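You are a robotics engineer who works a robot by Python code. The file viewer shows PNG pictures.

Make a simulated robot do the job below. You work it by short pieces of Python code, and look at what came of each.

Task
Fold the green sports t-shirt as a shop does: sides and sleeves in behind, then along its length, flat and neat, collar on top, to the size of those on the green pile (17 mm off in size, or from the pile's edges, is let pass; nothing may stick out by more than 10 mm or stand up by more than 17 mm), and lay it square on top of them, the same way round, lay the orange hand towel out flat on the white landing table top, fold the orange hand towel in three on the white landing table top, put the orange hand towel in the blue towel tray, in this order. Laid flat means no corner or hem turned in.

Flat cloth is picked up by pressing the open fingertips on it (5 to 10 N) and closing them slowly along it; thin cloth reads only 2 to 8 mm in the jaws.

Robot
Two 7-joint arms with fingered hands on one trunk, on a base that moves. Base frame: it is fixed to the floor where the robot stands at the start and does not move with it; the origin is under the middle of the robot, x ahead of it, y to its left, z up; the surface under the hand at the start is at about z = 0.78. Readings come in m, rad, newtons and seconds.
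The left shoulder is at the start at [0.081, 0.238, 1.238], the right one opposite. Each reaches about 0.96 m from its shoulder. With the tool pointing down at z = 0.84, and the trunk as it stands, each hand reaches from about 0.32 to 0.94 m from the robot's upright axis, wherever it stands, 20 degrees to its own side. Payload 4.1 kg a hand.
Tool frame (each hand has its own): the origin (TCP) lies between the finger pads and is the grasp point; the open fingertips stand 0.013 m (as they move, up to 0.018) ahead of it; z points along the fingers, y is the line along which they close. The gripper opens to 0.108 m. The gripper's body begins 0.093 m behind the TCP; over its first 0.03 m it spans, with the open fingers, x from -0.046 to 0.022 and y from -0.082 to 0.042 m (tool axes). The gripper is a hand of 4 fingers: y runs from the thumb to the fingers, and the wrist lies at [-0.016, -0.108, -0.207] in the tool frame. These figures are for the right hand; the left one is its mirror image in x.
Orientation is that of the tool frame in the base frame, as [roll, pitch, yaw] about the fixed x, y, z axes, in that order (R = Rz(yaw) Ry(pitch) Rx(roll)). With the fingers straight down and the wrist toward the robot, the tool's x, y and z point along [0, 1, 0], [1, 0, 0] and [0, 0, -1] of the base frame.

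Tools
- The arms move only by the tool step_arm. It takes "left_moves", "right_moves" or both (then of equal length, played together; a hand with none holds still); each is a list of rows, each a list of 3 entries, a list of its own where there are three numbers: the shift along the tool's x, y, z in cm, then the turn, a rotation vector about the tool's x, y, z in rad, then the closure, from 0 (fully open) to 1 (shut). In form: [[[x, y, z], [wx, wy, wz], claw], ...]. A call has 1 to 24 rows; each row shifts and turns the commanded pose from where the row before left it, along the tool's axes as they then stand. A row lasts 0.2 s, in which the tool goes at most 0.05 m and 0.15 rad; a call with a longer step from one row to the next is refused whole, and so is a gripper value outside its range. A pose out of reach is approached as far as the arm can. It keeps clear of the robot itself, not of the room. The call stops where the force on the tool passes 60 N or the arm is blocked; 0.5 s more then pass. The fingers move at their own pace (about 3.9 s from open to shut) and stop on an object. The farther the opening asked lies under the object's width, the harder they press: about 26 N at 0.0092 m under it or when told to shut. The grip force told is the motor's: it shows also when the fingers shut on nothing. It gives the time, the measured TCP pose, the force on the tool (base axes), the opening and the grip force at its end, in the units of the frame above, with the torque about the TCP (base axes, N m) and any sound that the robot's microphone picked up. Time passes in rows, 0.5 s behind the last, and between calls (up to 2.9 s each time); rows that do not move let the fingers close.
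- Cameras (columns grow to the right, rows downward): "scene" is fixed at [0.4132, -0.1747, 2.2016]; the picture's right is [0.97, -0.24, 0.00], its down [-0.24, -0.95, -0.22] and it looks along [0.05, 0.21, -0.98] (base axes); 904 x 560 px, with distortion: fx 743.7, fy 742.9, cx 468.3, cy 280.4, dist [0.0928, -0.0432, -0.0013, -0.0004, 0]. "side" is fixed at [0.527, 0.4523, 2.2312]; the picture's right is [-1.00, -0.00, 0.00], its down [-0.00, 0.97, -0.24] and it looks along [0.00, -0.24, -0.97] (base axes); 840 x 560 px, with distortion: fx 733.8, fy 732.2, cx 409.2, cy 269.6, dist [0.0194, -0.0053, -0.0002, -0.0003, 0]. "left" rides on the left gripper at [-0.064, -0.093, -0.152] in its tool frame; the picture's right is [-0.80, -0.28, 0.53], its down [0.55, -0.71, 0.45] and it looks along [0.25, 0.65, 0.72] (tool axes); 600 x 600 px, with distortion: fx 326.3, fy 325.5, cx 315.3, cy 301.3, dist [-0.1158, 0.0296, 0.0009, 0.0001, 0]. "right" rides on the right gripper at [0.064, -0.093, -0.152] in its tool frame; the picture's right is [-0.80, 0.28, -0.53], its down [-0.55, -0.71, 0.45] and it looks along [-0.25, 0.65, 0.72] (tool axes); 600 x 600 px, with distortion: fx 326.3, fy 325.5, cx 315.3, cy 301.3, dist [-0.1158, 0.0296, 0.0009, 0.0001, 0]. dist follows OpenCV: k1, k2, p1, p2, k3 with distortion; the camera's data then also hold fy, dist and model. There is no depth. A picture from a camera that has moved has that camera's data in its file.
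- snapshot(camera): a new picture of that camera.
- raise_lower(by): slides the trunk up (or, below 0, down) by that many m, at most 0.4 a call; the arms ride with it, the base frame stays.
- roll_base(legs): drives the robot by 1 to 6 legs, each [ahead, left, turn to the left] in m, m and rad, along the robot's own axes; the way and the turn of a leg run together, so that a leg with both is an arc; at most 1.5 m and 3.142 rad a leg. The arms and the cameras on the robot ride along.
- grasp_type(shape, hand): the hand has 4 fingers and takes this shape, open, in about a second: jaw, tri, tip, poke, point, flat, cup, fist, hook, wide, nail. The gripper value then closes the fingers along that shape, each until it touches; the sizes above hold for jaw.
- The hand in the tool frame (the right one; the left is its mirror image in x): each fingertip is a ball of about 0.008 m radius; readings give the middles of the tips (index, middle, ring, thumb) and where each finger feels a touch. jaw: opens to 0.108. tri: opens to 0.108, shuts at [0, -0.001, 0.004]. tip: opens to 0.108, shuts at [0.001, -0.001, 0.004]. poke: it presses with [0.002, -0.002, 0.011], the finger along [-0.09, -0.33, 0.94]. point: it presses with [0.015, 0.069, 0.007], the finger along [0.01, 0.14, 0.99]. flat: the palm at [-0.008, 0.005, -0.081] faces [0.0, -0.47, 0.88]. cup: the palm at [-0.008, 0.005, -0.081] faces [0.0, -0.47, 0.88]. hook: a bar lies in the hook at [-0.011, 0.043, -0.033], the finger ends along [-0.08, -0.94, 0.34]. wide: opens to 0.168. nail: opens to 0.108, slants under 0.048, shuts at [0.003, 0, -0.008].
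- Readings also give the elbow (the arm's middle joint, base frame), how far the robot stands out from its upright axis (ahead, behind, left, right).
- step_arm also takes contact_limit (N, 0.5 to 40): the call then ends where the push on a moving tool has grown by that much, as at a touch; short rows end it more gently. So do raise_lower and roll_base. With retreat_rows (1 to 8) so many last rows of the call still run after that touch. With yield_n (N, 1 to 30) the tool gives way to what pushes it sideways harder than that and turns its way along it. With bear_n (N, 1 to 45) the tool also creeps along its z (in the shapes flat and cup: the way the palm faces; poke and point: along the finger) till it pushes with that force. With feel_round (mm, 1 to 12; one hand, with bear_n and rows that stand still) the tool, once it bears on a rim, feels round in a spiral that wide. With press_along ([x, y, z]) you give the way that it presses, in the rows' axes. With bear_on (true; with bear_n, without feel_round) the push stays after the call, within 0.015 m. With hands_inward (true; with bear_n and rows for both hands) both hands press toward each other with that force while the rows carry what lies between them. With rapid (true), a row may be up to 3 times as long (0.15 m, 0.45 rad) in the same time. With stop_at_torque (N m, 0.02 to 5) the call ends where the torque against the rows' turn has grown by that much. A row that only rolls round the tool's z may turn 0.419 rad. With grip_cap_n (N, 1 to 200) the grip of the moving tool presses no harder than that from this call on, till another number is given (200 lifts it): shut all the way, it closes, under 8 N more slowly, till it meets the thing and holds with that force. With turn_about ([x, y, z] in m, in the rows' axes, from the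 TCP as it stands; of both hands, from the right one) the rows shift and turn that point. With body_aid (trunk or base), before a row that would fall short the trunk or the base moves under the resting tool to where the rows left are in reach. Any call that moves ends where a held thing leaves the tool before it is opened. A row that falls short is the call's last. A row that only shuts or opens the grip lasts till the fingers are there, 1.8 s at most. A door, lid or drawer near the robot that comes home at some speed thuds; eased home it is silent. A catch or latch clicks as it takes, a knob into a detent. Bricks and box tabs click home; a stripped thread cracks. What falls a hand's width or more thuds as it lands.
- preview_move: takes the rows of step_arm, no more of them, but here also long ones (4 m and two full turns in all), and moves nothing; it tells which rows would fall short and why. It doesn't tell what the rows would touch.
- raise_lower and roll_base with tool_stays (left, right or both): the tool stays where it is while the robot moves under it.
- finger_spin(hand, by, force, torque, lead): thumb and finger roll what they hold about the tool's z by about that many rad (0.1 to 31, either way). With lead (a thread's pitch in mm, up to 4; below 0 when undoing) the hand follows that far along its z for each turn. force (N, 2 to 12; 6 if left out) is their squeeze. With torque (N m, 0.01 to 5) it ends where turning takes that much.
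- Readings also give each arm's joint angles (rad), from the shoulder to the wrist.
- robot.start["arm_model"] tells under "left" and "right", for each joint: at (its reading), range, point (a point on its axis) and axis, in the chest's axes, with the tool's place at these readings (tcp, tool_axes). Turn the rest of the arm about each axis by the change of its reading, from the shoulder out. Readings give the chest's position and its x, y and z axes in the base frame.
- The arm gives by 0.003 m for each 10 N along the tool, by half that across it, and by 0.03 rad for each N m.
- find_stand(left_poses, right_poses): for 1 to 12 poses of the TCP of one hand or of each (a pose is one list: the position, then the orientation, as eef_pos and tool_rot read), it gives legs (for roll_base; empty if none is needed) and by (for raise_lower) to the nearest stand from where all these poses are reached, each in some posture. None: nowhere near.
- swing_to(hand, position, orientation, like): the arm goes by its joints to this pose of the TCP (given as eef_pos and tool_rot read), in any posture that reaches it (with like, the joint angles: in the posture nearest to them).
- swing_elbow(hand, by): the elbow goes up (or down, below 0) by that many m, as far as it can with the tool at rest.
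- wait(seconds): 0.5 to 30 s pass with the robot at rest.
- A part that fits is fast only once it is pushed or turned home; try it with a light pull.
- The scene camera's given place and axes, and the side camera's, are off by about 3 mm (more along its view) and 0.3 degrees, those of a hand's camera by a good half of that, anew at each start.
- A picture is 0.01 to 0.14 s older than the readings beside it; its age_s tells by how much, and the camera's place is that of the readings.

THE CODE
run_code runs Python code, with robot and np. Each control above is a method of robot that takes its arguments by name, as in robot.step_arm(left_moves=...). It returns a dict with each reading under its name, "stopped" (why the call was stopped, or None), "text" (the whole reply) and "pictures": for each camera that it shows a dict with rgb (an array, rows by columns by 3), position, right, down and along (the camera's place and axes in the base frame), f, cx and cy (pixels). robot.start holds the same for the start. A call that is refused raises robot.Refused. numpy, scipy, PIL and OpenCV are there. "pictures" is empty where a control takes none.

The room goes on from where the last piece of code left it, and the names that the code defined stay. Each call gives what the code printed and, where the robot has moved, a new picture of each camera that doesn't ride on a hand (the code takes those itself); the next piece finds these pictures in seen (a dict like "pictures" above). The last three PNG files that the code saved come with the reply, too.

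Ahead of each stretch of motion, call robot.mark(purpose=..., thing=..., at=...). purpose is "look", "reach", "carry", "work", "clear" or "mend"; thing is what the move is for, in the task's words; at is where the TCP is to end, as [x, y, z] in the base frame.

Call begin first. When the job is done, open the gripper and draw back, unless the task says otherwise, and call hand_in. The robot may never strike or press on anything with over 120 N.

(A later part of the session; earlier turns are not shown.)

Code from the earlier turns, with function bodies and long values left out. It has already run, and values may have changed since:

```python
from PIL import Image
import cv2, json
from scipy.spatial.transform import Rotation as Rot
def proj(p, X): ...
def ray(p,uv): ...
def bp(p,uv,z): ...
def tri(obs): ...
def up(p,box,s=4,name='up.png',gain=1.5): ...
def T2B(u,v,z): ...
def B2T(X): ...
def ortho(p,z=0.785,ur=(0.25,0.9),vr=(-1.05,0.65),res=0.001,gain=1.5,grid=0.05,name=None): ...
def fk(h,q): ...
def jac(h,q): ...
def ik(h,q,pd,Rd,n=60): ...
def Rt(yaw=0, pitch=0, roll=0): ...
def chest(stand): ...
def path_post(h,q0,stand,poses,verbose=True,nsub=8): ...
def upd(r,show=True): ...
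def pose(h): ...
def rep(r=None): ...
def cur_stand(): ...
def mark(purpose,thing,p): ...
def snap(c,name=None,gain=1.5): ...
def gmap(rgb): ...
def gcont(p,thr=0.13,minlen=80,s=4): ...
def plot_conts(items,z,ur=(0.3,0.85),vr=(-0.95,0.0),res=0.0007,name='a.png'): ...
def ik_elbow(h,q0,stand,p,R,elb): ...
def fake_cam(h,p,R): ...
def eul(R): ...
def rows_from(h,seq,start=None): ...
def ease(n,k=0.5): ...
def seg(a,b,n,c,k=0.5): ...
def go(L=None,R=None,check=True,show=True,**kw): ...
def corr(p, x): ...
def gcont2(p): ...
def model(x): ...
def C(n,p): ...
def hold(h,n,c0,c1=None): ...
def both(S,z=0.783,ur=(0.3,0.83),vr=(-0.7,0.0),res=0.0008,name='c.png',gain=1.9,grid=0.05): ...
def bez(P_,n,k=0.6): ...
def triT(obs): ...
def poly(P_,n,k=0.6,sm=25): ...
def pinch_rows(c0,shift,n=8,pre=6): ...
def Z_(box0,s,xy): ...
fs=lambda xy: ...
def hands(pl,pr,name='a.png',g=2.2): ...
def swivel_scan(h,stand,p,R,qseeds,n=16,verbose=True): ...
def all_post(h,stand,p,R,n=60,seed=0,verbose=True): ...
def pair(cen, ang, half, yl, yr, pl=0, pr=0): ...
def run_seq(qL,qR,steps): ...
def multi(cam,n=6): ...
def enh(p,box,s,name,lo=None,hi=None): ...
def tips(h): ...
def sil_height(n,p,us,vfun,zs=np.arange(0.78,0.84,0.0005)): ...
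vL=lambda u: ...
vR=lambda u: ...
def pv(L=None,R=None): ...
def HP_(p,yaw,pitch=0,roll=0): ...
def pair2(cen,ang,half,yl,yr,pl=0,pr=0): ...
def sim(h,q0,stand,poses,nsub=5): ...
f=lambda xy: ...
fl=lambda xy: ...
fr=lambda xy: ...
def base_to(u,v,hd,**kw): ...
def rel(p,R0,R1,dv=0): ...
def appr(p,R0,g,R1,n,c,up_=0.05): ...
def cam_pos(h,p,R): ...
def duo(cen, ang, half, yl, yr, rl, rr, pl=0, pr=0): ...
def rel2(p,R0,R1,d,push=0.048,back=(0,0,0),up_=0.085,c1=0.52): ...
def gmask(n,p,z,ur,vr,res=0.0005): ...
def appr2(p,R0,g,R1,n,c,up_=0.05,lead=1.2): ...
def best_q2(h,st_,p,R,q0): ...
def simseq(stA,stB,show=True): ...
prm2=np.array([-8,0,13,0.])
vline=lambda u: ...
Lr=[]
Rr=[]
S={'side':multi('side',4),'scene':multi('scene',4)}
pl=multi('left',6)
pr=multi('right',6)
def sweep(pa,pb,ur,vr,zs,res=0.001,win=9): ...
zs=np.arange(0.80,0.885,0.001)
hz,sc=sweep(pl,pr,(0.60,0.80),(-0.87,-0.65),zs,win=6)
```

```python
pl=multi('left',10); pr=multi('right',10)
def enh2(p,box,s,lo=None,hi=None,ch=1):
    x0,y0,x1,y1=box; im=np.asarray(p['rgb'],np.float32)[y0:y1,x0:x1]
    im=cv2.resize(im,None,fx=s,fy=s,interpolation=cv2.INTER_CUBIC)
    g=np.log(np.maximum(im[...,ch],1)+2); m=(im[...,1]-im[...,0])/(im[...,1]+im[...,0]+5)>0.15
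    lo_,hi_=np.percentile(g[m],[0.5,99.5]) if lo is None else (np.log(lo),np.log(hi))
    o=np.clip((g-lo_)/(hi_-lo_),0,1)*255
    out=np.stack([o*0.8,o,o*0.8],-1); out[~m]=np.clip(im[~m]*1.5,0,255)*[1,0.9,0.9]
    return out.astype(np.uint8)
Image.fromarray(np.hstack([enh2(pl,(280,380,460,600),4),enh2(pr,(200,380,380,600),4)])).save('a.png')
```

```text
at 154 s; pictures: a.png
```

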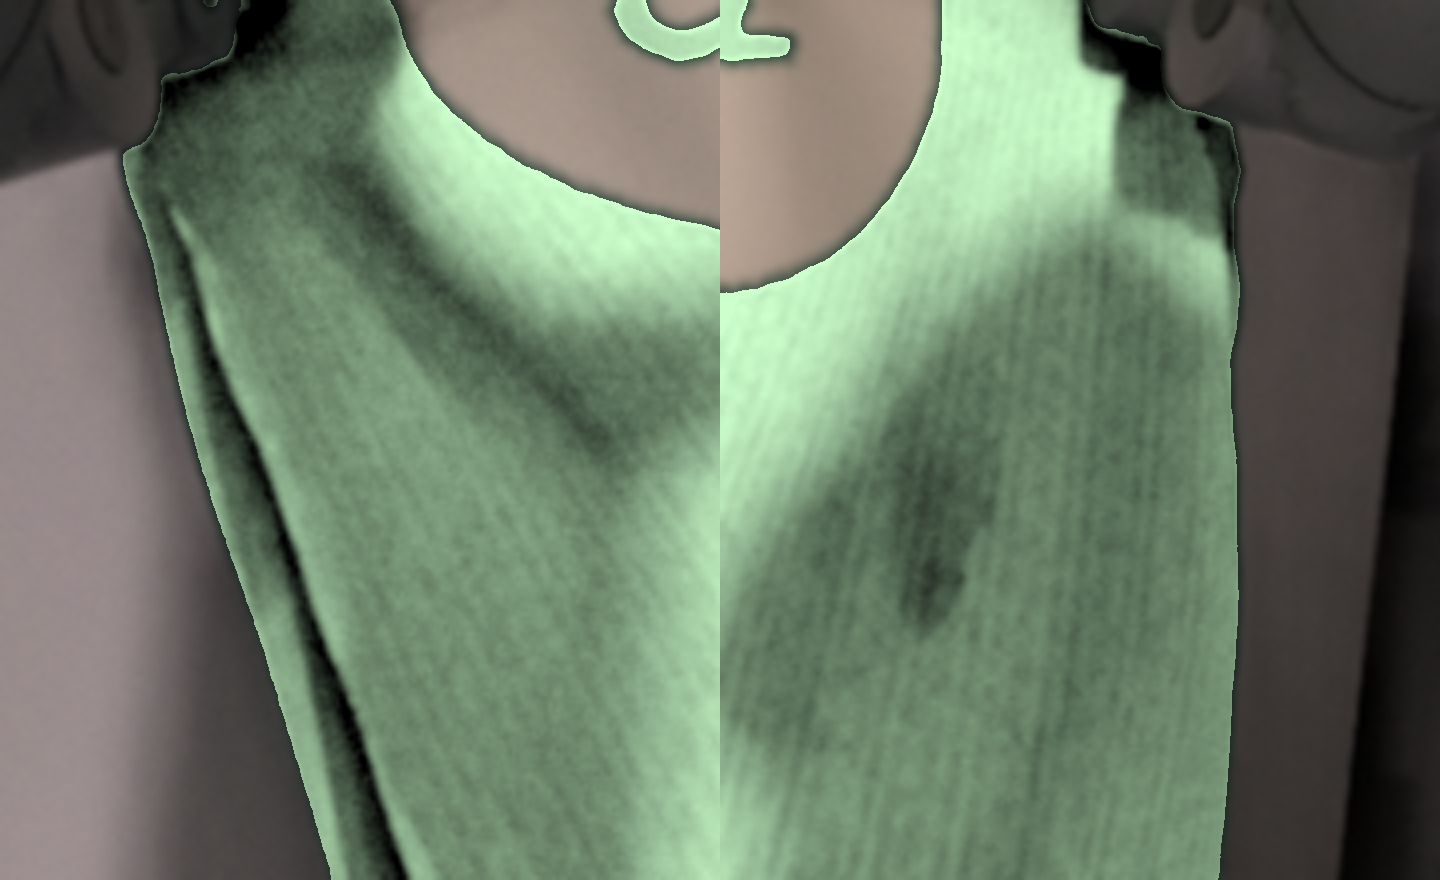

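```python
pL,RL=pose('left'); pR,RR=pose('right'); c0=(pL+pR)/2; print(c0)
Wp=[(0.7555,0.850,10.5,1),(0.761,0.848,11.5,1),(0.7655,0.847,12.5,1),(0.7675,0.8465,14,1),(0.768,0.8465,15,0.9),(0.769,0.8465,16.5,0.85),(0.770,0.847,18,0.80),(0.7715,0.8485,19,0.76),(0.7735,0.852,21,0.74),(0.776,0.858,23,0.74),(0.778,0.866,25,0.74),(0.7785,0.876,26,0.74),(0.775,0.888,26,0.74),(0.766,0.901,24,0.74),(0.752,0.914,20,0.74),(0.735,0.926,16,0.74),(0.718,0.936,12,0.74),(0.705,0.942,10,0.74)]
Lr=[];Rr=[]
for u,z,pt,c in Wp:
    l,r_=duo([u,vline(min(u,0.768))+0.001,z],2,0.0665+(0.0 if z<0.89 else (z-0.89)*0.05),*prm2,pt,pt); Lr.append(l+(c,)); Rr.append(r_+(c,))
print(pv([x[:2] for x in Lr],[x[:2] for x in Rr]))
mark('carry','green sports t-shirt',Lr[3][0])
r=go(L=Lr[:4],R=Rr[:4],show=False)
mark('clear','green sports t-shirt',Lr[-1][0])
r=go(L=Lr[4:],R=Rr[4:]); print(r['stopped'])
pl=multi('left',6); pr=multi('right',6); hands(pl,pr,'a.png',2.4)
S={'side':multi('side',4),'scene':multi('scene',4)}; up(S['side'],(190,0,380,70),6,'b.png',3.0)
```

```text
[ 0.75159806 -0.75493664  0.85095   ]
every row is in reach
left p [ 0.7028 -0.6853  0.9413] yaw -5.7 z [ 0.15 -0.24 -0.96] F [-1.4 -0.9  0.8] w 0.0276 gf 0.1 elb [ 0.54 -0.27  1.14] q [ 0.84  0.17 -1.25  1.32 -0.02 -1.33  1.84]
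right p [ 0.7076 -0.8236  0.9426] yaw 2.0 z [ 0.18  0.   -0.98] F [ 0.9 -0.9 -1.4] w 0.0273 gf 0.1 elb [ 0.24 -0.73  1.08] q [ 0.51  0.28 -0.23  1.42  0.51 -1.02 -0.15]
t 159.0 base [ 0.104 -0.323] hd -24.9 chest z 1.3848 out [0.82, 0.29, 0.32, 0.39]
{"left joints allow a turn about the tool's z of": [2.618, -0.698], "right joints allow a turn about the tool's z of": [0.175, -1.222]}
None
at 159 s; pictures: scene, side, a.png, b.png
```

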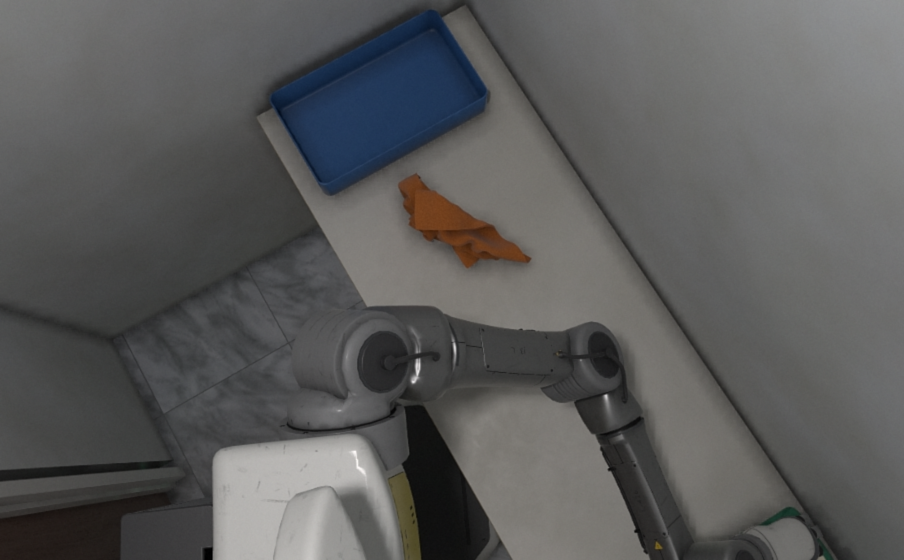

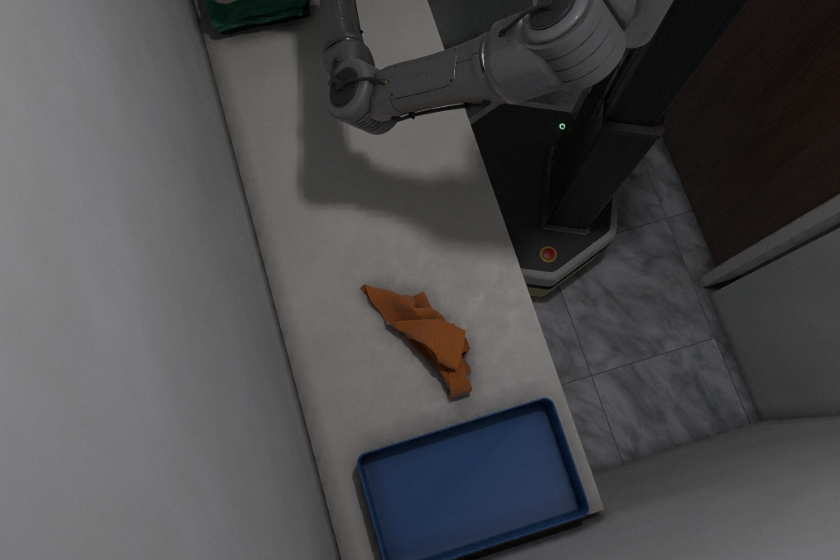

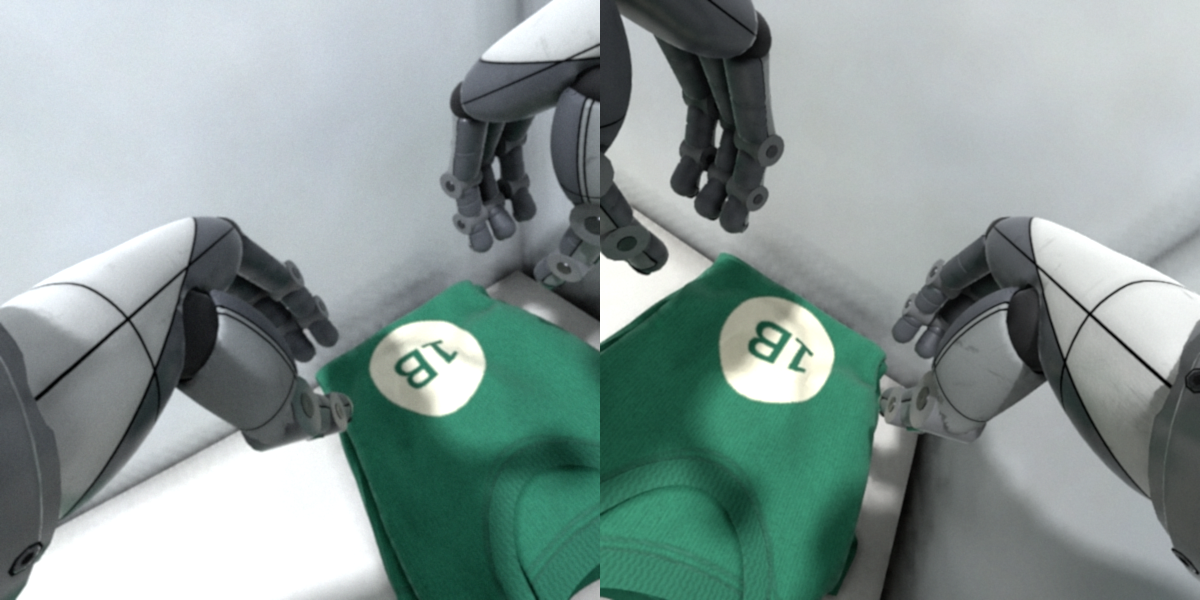

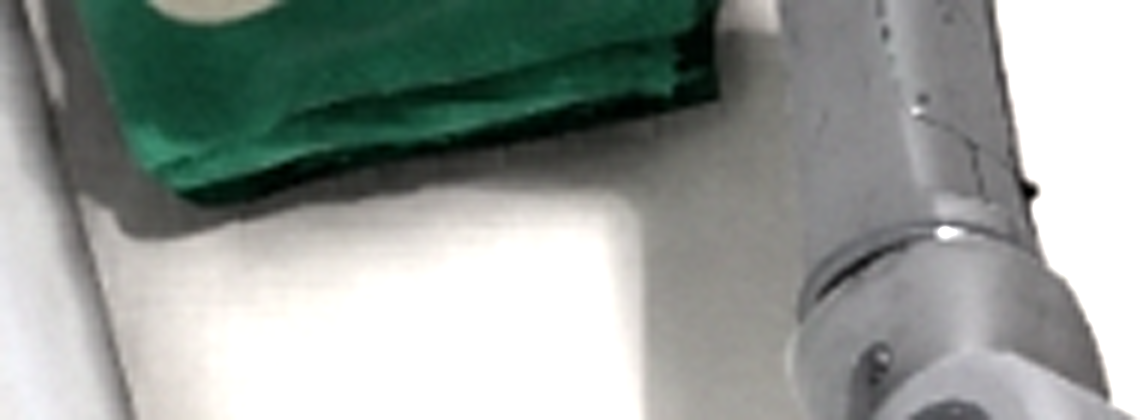

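```python
pl1=multi('left',10); pr1=multi('right',10)
Image.fromarray(np.hstack([ortho(p_,z=0.837,ur=(0.53,0.83),vr=(-0.91,-0.62),res=0.0004,gain=2.6,grid=0.02) for p_ in (pl1,pr1)])).save('a.png')
zs=np.arange(0.80,0.885,0.001)
hz,sc=sweep(pl1,pr1,(0.56,0.81),(-0.88,-0.65),zs,win=6)
for i in range(10,250,12): print('%.3f'%(0.81-i*0.001),' '.join(('%3d'%((hz[i,j]-0.7805)*1000) if sc[i,j]>0.55 else '  .') for j in range(10,230,12)))
print('v    ',' '.join('%3d'%((0.65+j*0.001)*1000) for j in range(10,230,12)))
Image.fromarray(np.hstack([enh2(pl1,(300,260,600,600),2.5),enh2(pr1,(0,240,320,580),2.5)])).save('b.png')
```

```text
0.800   .   .  38  39  41  68  70   .  85  32  32  39  37   .   .  66  62  57   .
0.788   .  99  43   .   .  80  82   .  39  38  37  42  45  39   .  65   .  72   .
0.776  43  46  56  58  64  92  94  91  54  51  47  47  52  48  65  63  84 103   .
0.764   .   .  65  68  73  79  90 101   .   .  58  53  56  56  65  64   .   .   .
0.752   .   .  72  66  68  75  99 103   .   .   .  59  60  59   .   .   .   .   .
0.740   .   .   .  62  63  62   .   .  61  61   .  64  65  64   .   .  54  51   .
0.728   .   .   .  58  59  57   .   .   .  64   .  69  69  68   .  58  57  56   .
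0.716  50  53   .  56  54  51  42  27   .   .   .  70  70  69   .  62  63  61  52
0.704  49  55  58   .  51  44  36   .   .   .  77  74  72   .   .  65  65  63  57
0.692  47  55   .   .  62  51  33   .  85  89  85  80  76   .   .  68  66   .   .
0.680   .   .   .   .   .   .   .  27 103  97  91  86   .   .   .   .   .   .   .
0.668   .   .   .   .   .   .  51  48  38 101  97   .   .   .   .   .   .   .   .
0.656   .   .   .   .   .   .   .  25  19  63   .   .  30   .   .   .   .   .   .
0.644   .   .   .   .   .   .   .   .   .  29  29  29  38   .   .   .   .   .   .
0.632   .   .   .   .   .   .   .   .   .   .  72  26   .   .   .   .   .   .   .
0.620   .   .   .   .   .   .   .   .   .   .   .  23   .   .   .   .   .   .   .
0.608   .   .   .   .   .   .   .   .   .   .   .   .   .   .   .   .   .   .   .
0.596   .   .   .   .   .   .   .   .   .  28   .   .   .   .   .   .   .   .   .
0.584   .   .   .   .   .   .   .   .   .   .   .   .   .   .   .   .   .   .   .
0.572   .   .   .   .   .   .   .   .   .   .   .   .   .   .   .   .   .   .   .
v     660 672 684 696 708 720 732 744 756 768 780 792 804 816 828 840 852 864 876
at 159 s; pictures: a.png, b.png
```

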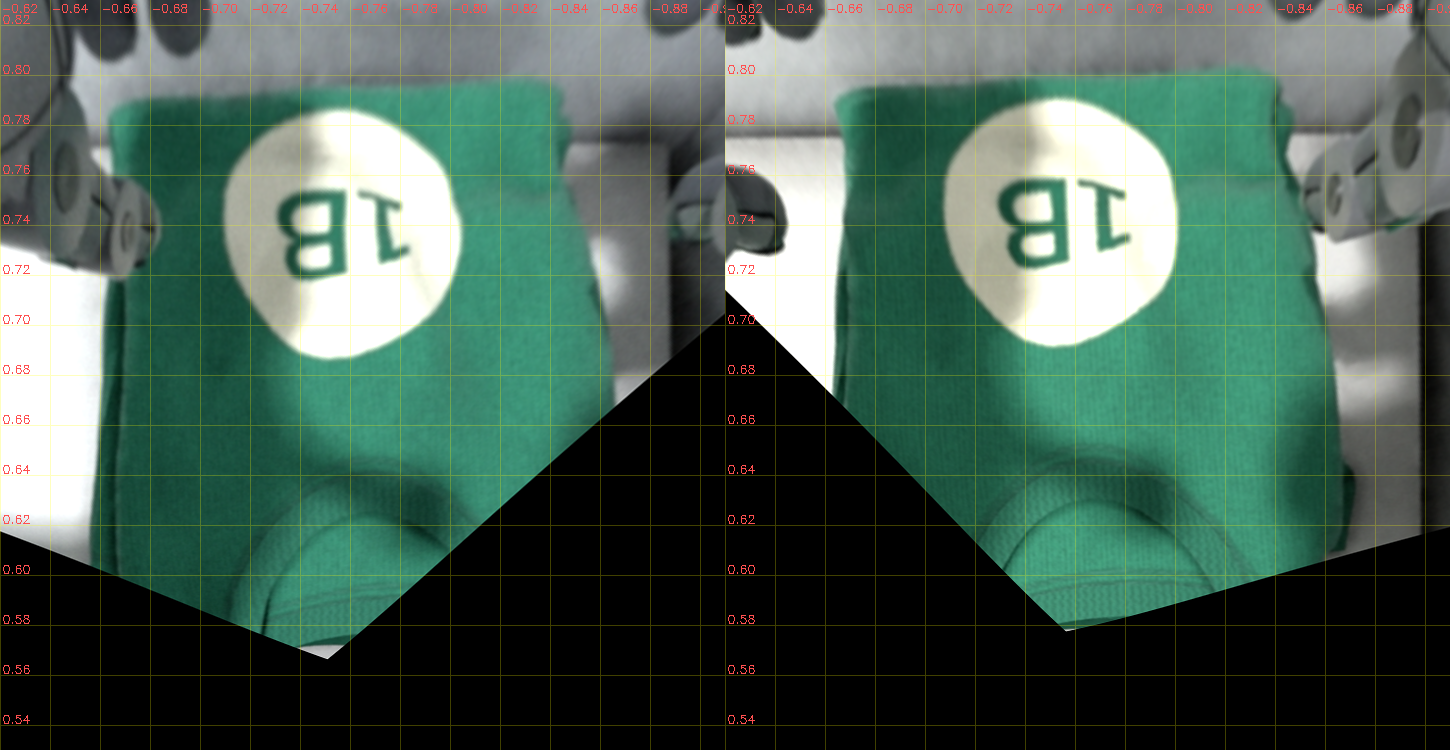

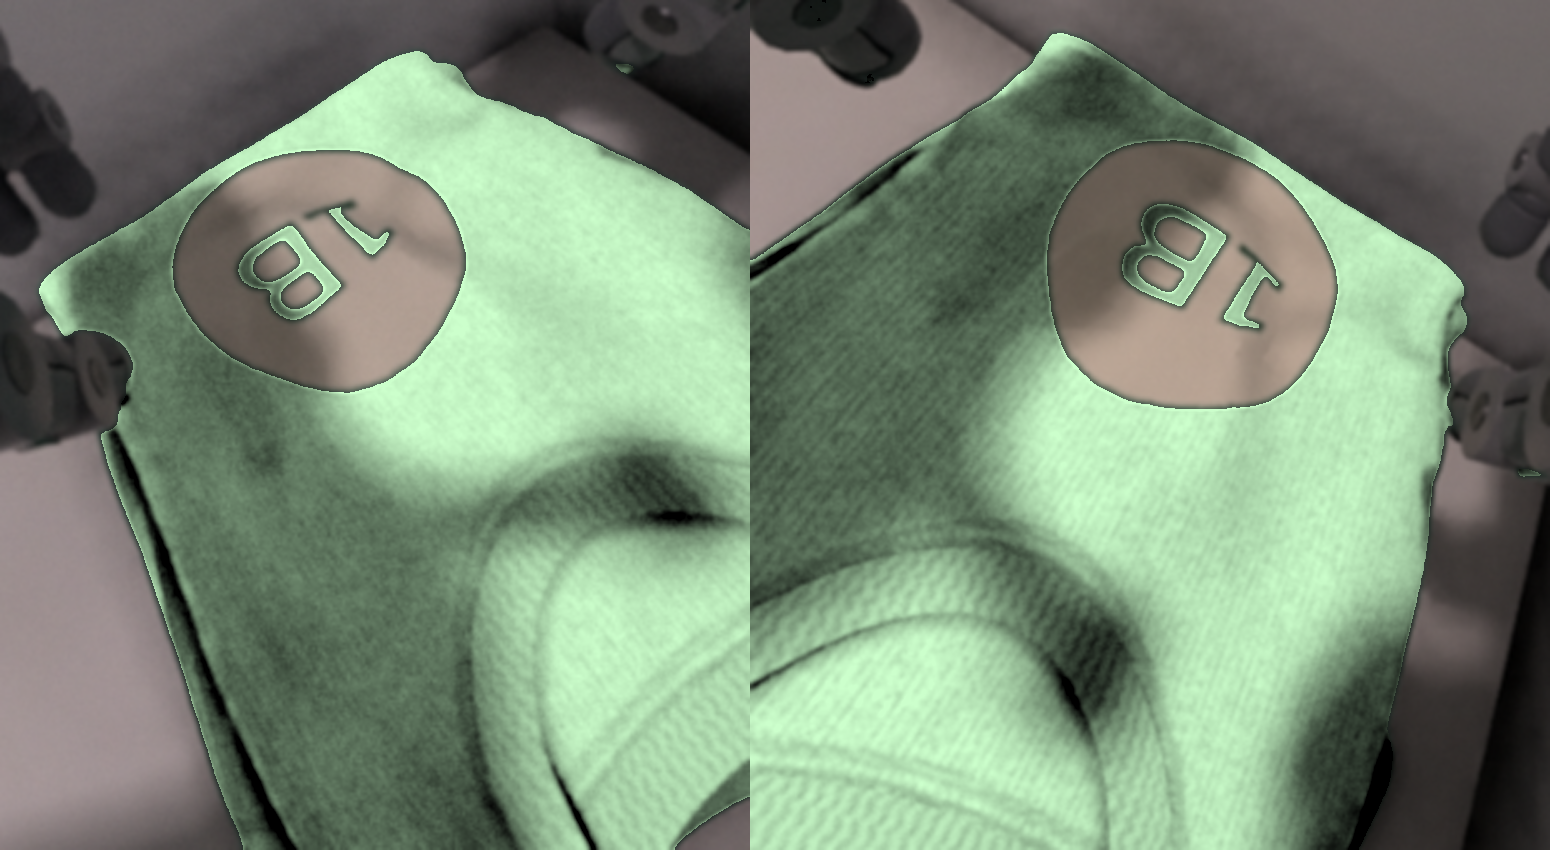

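```python
pL,RL=pose('left'); pR,RR=pose('right')
tl=(np.array([0.515,-0.645,0.915]),Rt(-10,8,-8)); tr=(np.array([0.53,-0.822,0.915]),Rt(2,8,0))
Lr=seg((pL,RL),tl,8,0.74,0.7); Rr=seg((pR,RR),tr,8,0.74,0.7)
mark('clear','green sports t-shirt',tl[0])
r=go(L=Lr,R=Rr)
pl2=multi('left',10); pr2=multi('right',10); hands(pl2,pr2,'a.png',2.0)
S2={'side':multi('side',8),'scene':multi('scene',8)}
both(S2,0.82,(0.53,0.83),(-0.80,-0.60),0.0004,'o.png',2.6,0.02)
```

```text
left p [ 0.5149 -0.6453  0.9151] yaw -9.8 z [ 0.11 -0.16 -0.98] F [-1.6 -1.  -0.4] w 0.0276 gf 0.0 elb [ 0.48 -0.25  1.08] q [ 0.65  0.1  -1.42  1.64 -0.17 -1.68  1.87]
right p [ 0.5295 -0.8225  0.9148] yaw 2.2 z [ 0.13  0.   -0.99] F [ 0.5 -1.5 -1.1] w 0.0273 gf 0.1 elb [ 0.08 -0.73  1.03] q [ 0.11  0.39 -0.17  1.89  0.54 -1.13 -0.17]
t 161.2 base [ 0.104 -0.323] hd -24.9 chest z 1.3851 out [0.66, 0.29, 0.31, 0.45]
{"left joints allow a turn about the tool's z of": [3.665, -0.698], "right joints allow a turn about the tool's z of": [0.349, -4.538]}
at 161 s; pictures: scene, side, a.png, o.png
```

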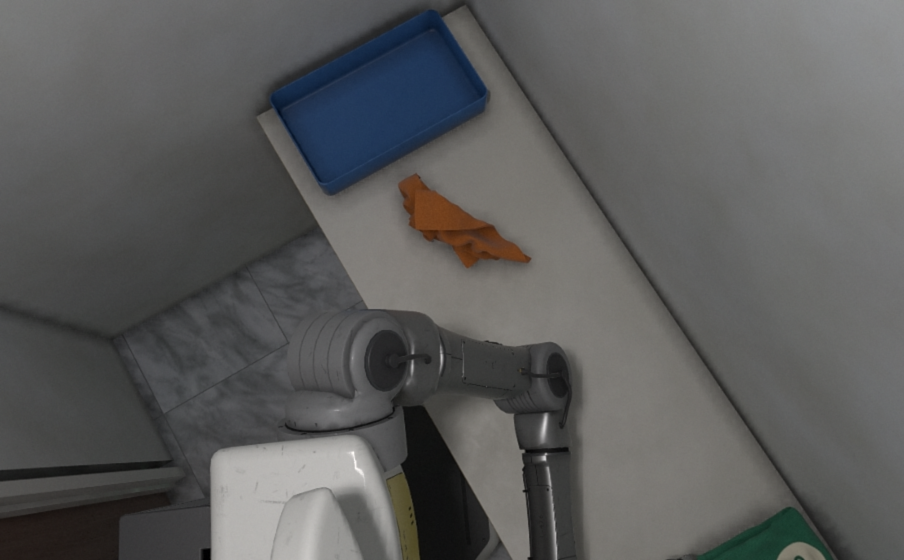

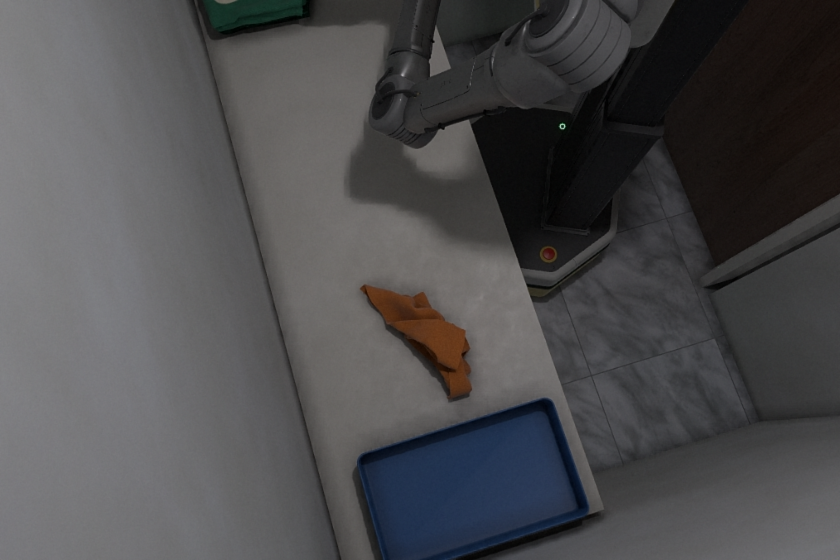

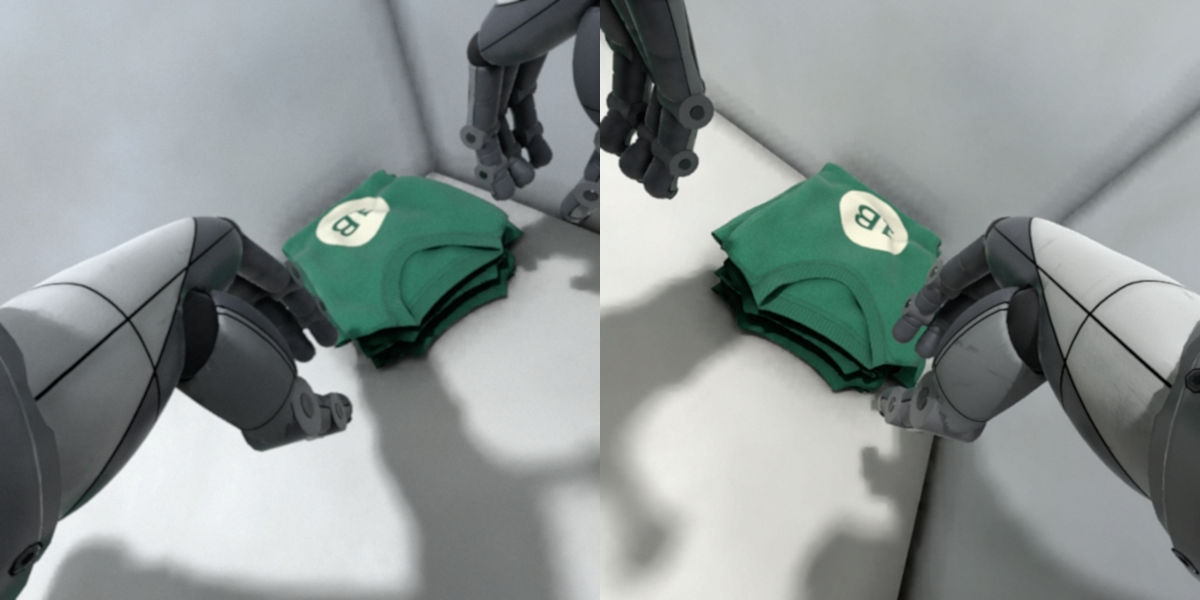

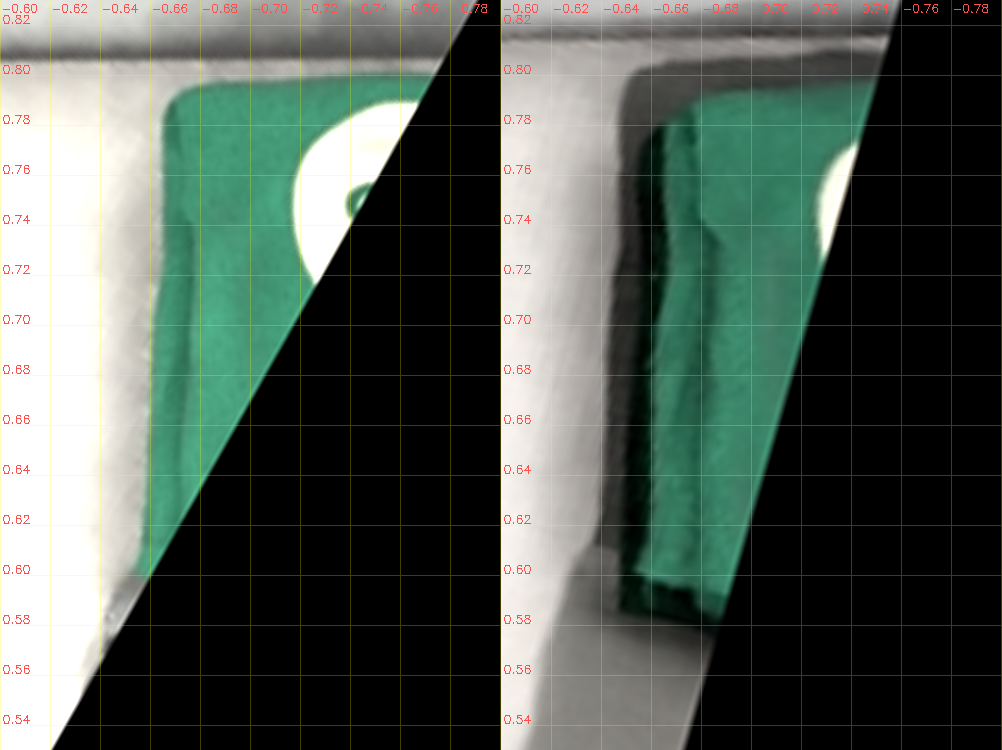

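```python
def upg(p,box,s,name,gain=2.2,gam=0.6):
    x0,y0,x1,y1=box; im=cv2.resize(np.asarray(p['rgb'],np.float32)[y0:y1,x0:x1],None,fx=s,fy=s,interpolation=cv2.INTER_CUBIC)
    im=(np.clip(im*gain/255,0,1)**gam*255).astype(np.uint8)
    if name: Image.fromarray(im).save(name)
    return im
upg(pl2,(270,155,540,385),5,'a.png'); upg(pr2,(95,150,355,410),5,'b.png');
```

```text
at 161 s; pictures: a.png, b.png
```

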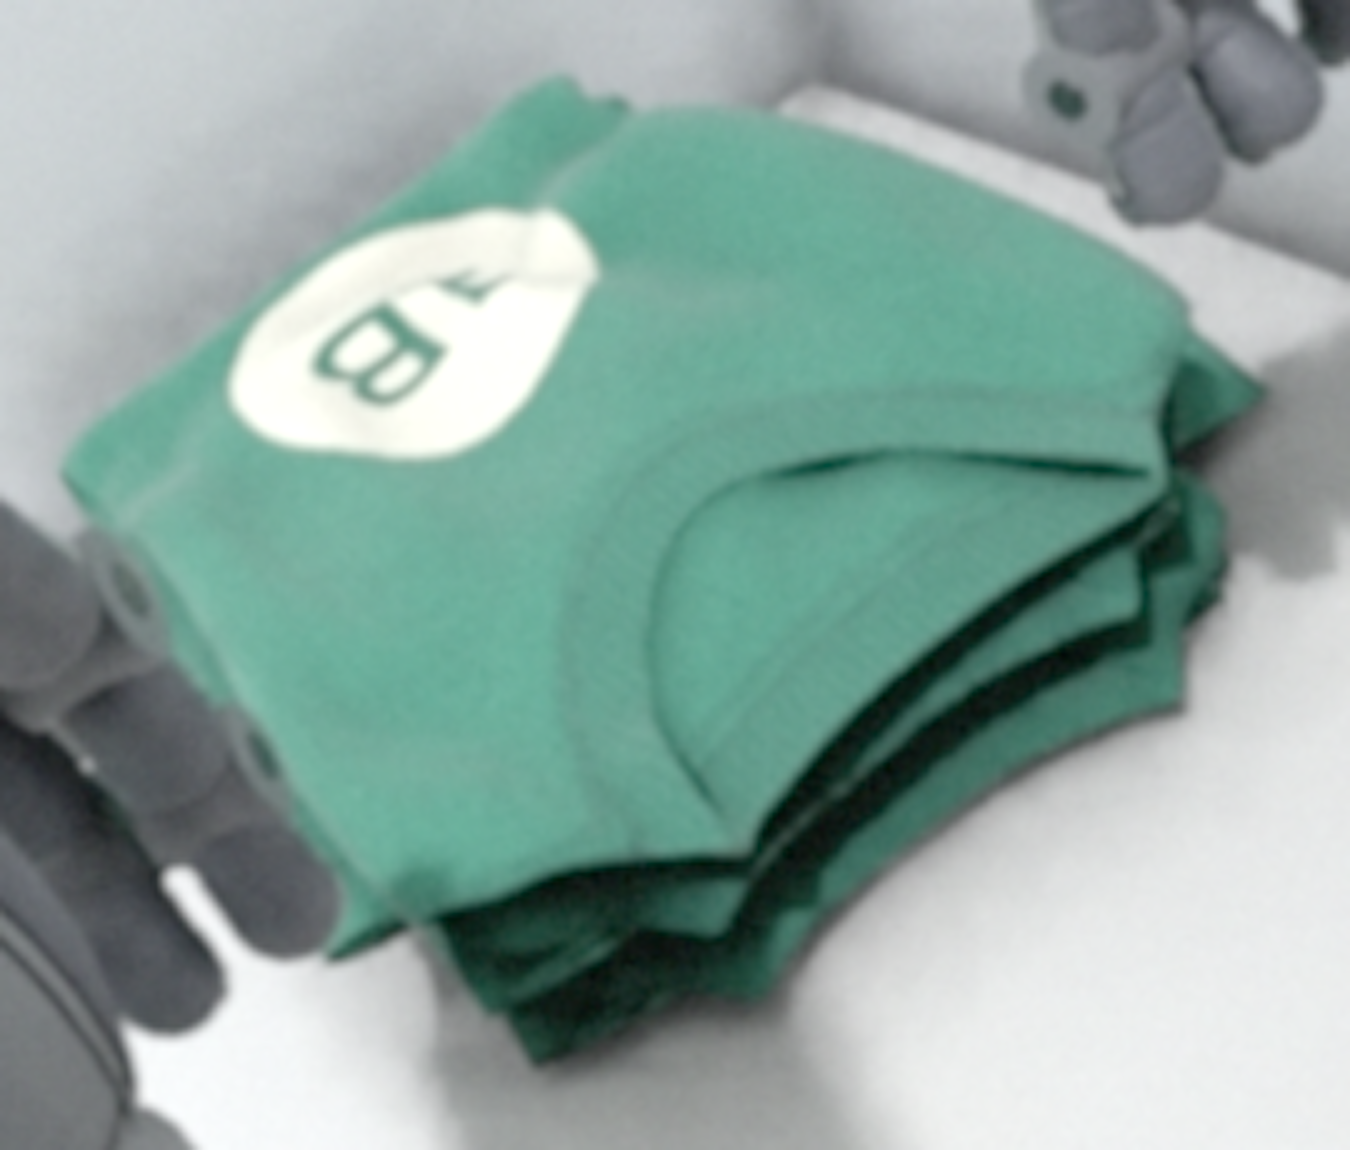

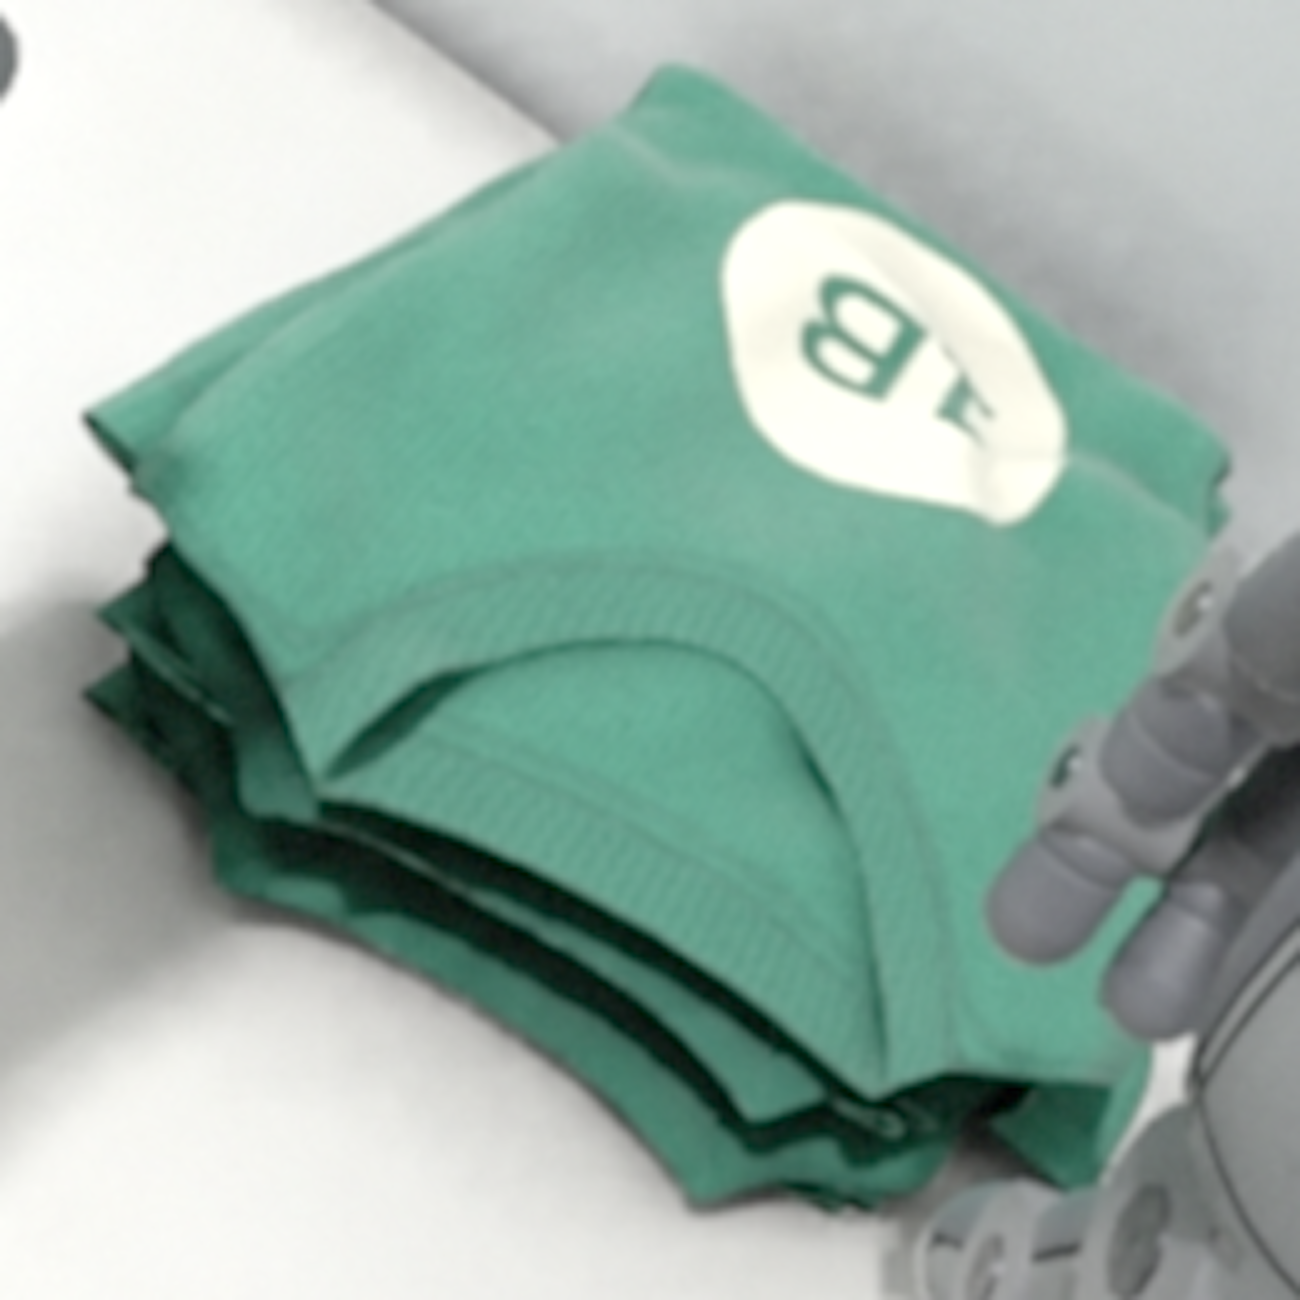

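```python
def T2(a,b,pa=None,pb=None):
    X,res=tri([(pl2,(270+(a[0]+0.5)/5-0.5,155+(a[1]+0.5)/5-0.5)),(pr2,(95+(b[0]+0.5)/5-0.5,150+(b[1]+0.5)/5-0.5))]); return np.round(B2T(X),4),np.round(np.ravel(res),1)
PT={'my neckL':((748,858),(318,795)),'my neckR':((1165,490),(880,1095)),'top neckL':((725,935),(250,812)),'top neckR':((1140,618),(752,1120)),'bot neckL':((765,998),(220,885)),'bot neckR':((1183,710),(697,1208)),
'top hemL':((495,1010),(98,612)),'bot hemL':((537,1062),(83,693)),'my hemL':((328,960),(85,415)),'my hemR':((1265,388),(1090,1190)),'my shL':((425,920),(165,525)),'my shR':((1187,325),(1115,1085)),
'pile R':((1225,540),(940,1165)),'pile Rb':((1215,600),(865,1210)),'flap':((1175,450),(995,1125)),'fold L':((65,470),(665,65)),'fold R':((570,78),(1228,465)),'B corner':((385,300),(925,325)),'B corner2':((447,350),(878,400))}
for k,(a,b) in PT.items(): print(k,*T2(a,b))
print(B2T(pl2['position']),B2T(pr2['position']))
Image.fromarray(np.hstack([ortho(p_,z=0.82,ur=(0.53,0.83),vr=(-0.91,-0.62),res=0.0004,gain=2.6,grid=0.02) for p_ in (pl2,pr2)])).save('a.png')
```

```text
my neckL [ 0.5647 -0.7235  0.824 ] [-1.6 -1.7 -1.4  2.2]
my neckR [ 0.5721 -0.8249  0.8291] [-1.7 -1.7 -1.2  2.2]
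top neckL [ 0.5661 -0.7144  0.807 ] [-1.5 -1.7 -1.4  2.2]
top neckR [ 0.5664 -0.8112  0.8104] [-1.9 -1.8 -1.3  2.5]
bot neckL [ 0.5628 -0.7154  0.7878] [-1.7 -1.9 -1.5  2.4]
bot neckR [ 0.562  -0.8151  0.7833] [-1.8 -1.7 -1.2  2.3]
top hemL [ 0.5834 -0.6726  0.805 ] [-1.2 -1.5 -1.2  1.8]
bot hemL [ 0.5835 -0.6738  0.7823] [-1.  -1.2 -1.   1.5]
my hemL [ 0.6013 -0.6523  0.8238] [-1.1 -1.4 -1.1  1.7]
my hemR [ 0.6065 -0.8847  0.7922] [-1.7 -1.6 -1.1  2.1]
my shL [ 0.5999 -0.6719  0.8162] [-0.  -0.1 -0.1  0.1]
my shR [ 0.6136 -0.8719  0.8156] [-1.7 -1.9 -1.3  2.3]
pile R [ 0.5918 -0.8536  0.7851] [-4.2 -4.9 -3.7  5.7]
pile Rb [ 0.5884 -0.849   0.7685] [-2.3 -2.2 -1.5  2.9]
flap [ 0.6072 -0.86    0.7924] [-1.6 -1.6 -1.1  2.1]
fold L [ 0.7825 -0.6652  0.8394] [-0.5 -0.7 -0.5  0.8]
fold R [ 0.775  -0.8345  0.8524] [-0.1 -0.2 -0.2  0.2]
B corner [ 0.7417 -0.7541  0.8499] [-0.6 -0.8 -0.6  0.9]
B corner2 [ 0.7168 -0.7559  0.8432] [-0.3 -0.5 -0.4  0.5]
[ 0.39422836 -0.6668177   1.059     ] [ 0.41457411 -0.76168403  1.0517    ]
at 161 s; pictures: a.png
```

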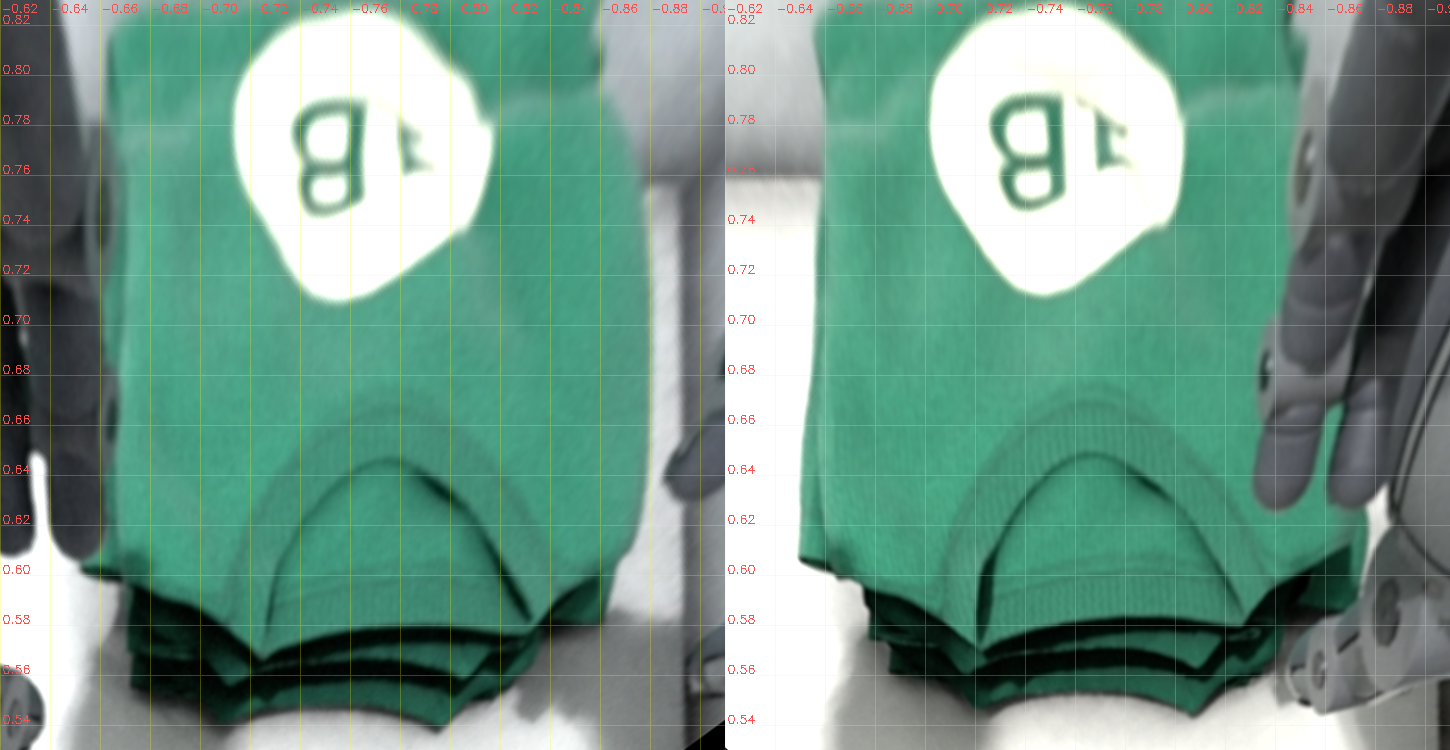

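```python
pL,RL=pose('left'); pR,RR=pose('right')
l,r_=duo([0.751,-0.7525,0.866],1,0.066,-8,0,12,0,6,6)
mark('mend','green sports t-shirt',l[0])
def appr3(p,R0,g,R1,n,c,hz):
    pts=bez([p,np.r_[(p*0.6+g*0.4)[:2],hz],np.r_[g[:2],hz],g],n,0.8)
    rv=Rot.from_matrix(R0.T@R1).as_rotvec(); s=np.minimum(1,ease(n,0.4)*1.15)
    return [(q,R0@Rot.from_rotvec(rv*a).as_matrix(),c) for q,a in zip(pts,s)]
r=go(L=appr3(pL,RL,l[0],l[1],10,0.56,0.91),R=appr3(pR,RR,r_[0],r_[1],10,0.56,0.91))
print(tips('left')); print(tips('right'))
pl=multi('left',2); pr=multi('right',2); hands(pl,pr,'a.png',2.2)
```

```text
left p [ 0.7507 -0.6869  0.8663] yaw -7.4 z [ 0.07 -0.22 -0.97] F [-1.1  0.  -1.4] w 0.0465 gf 0.1 elb [ 0.53 -0.29  1.14] q [ 0.87  0.1  -1.28  0.96  0.08 -1.02  1.81]
right p [ 0.7523 -0.8185  0.8673] yaw 0.9 z [ 0.1   0.   -0.99] F [ 0.6 -1.8 -1.4] w 0.0448 gf 0.1 elb [ 0.3  -0.72  1.11] q [ 0.67  0.19 -0.28  0.98  0.52 -0.82 -0.21]
t 163.5 base [ 0.104 -0.323] hd -24.9 chest z 1.3849 out [0.86, 0.29, 0.3, 0.35]
{"left joints allow a turn about the tool's z of": [1.745, -0.175], "right joints allow a turn about the tool's z of": [0.175, -0.524]}
[[ 0.77962736 -0.70010463  0.86754611]
 [ 0.78247446 -0.68175445  0.86303666]
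 [ 0.78574123 -0.6649403   0.864246  ]
 [ 0.72002054 -0.68051719  0.85978604]]
[[ 0.78355076 -0.80925119  0.86528303]
 [ 0.78484788 -0.82843539  0.86625455]
 [ 0.78461319 -0.8456506   0.87099391]
 [ 0.72148915 -0.82170382  0.86053552]]
at 164 s; pictures: scene, side, a.png
```

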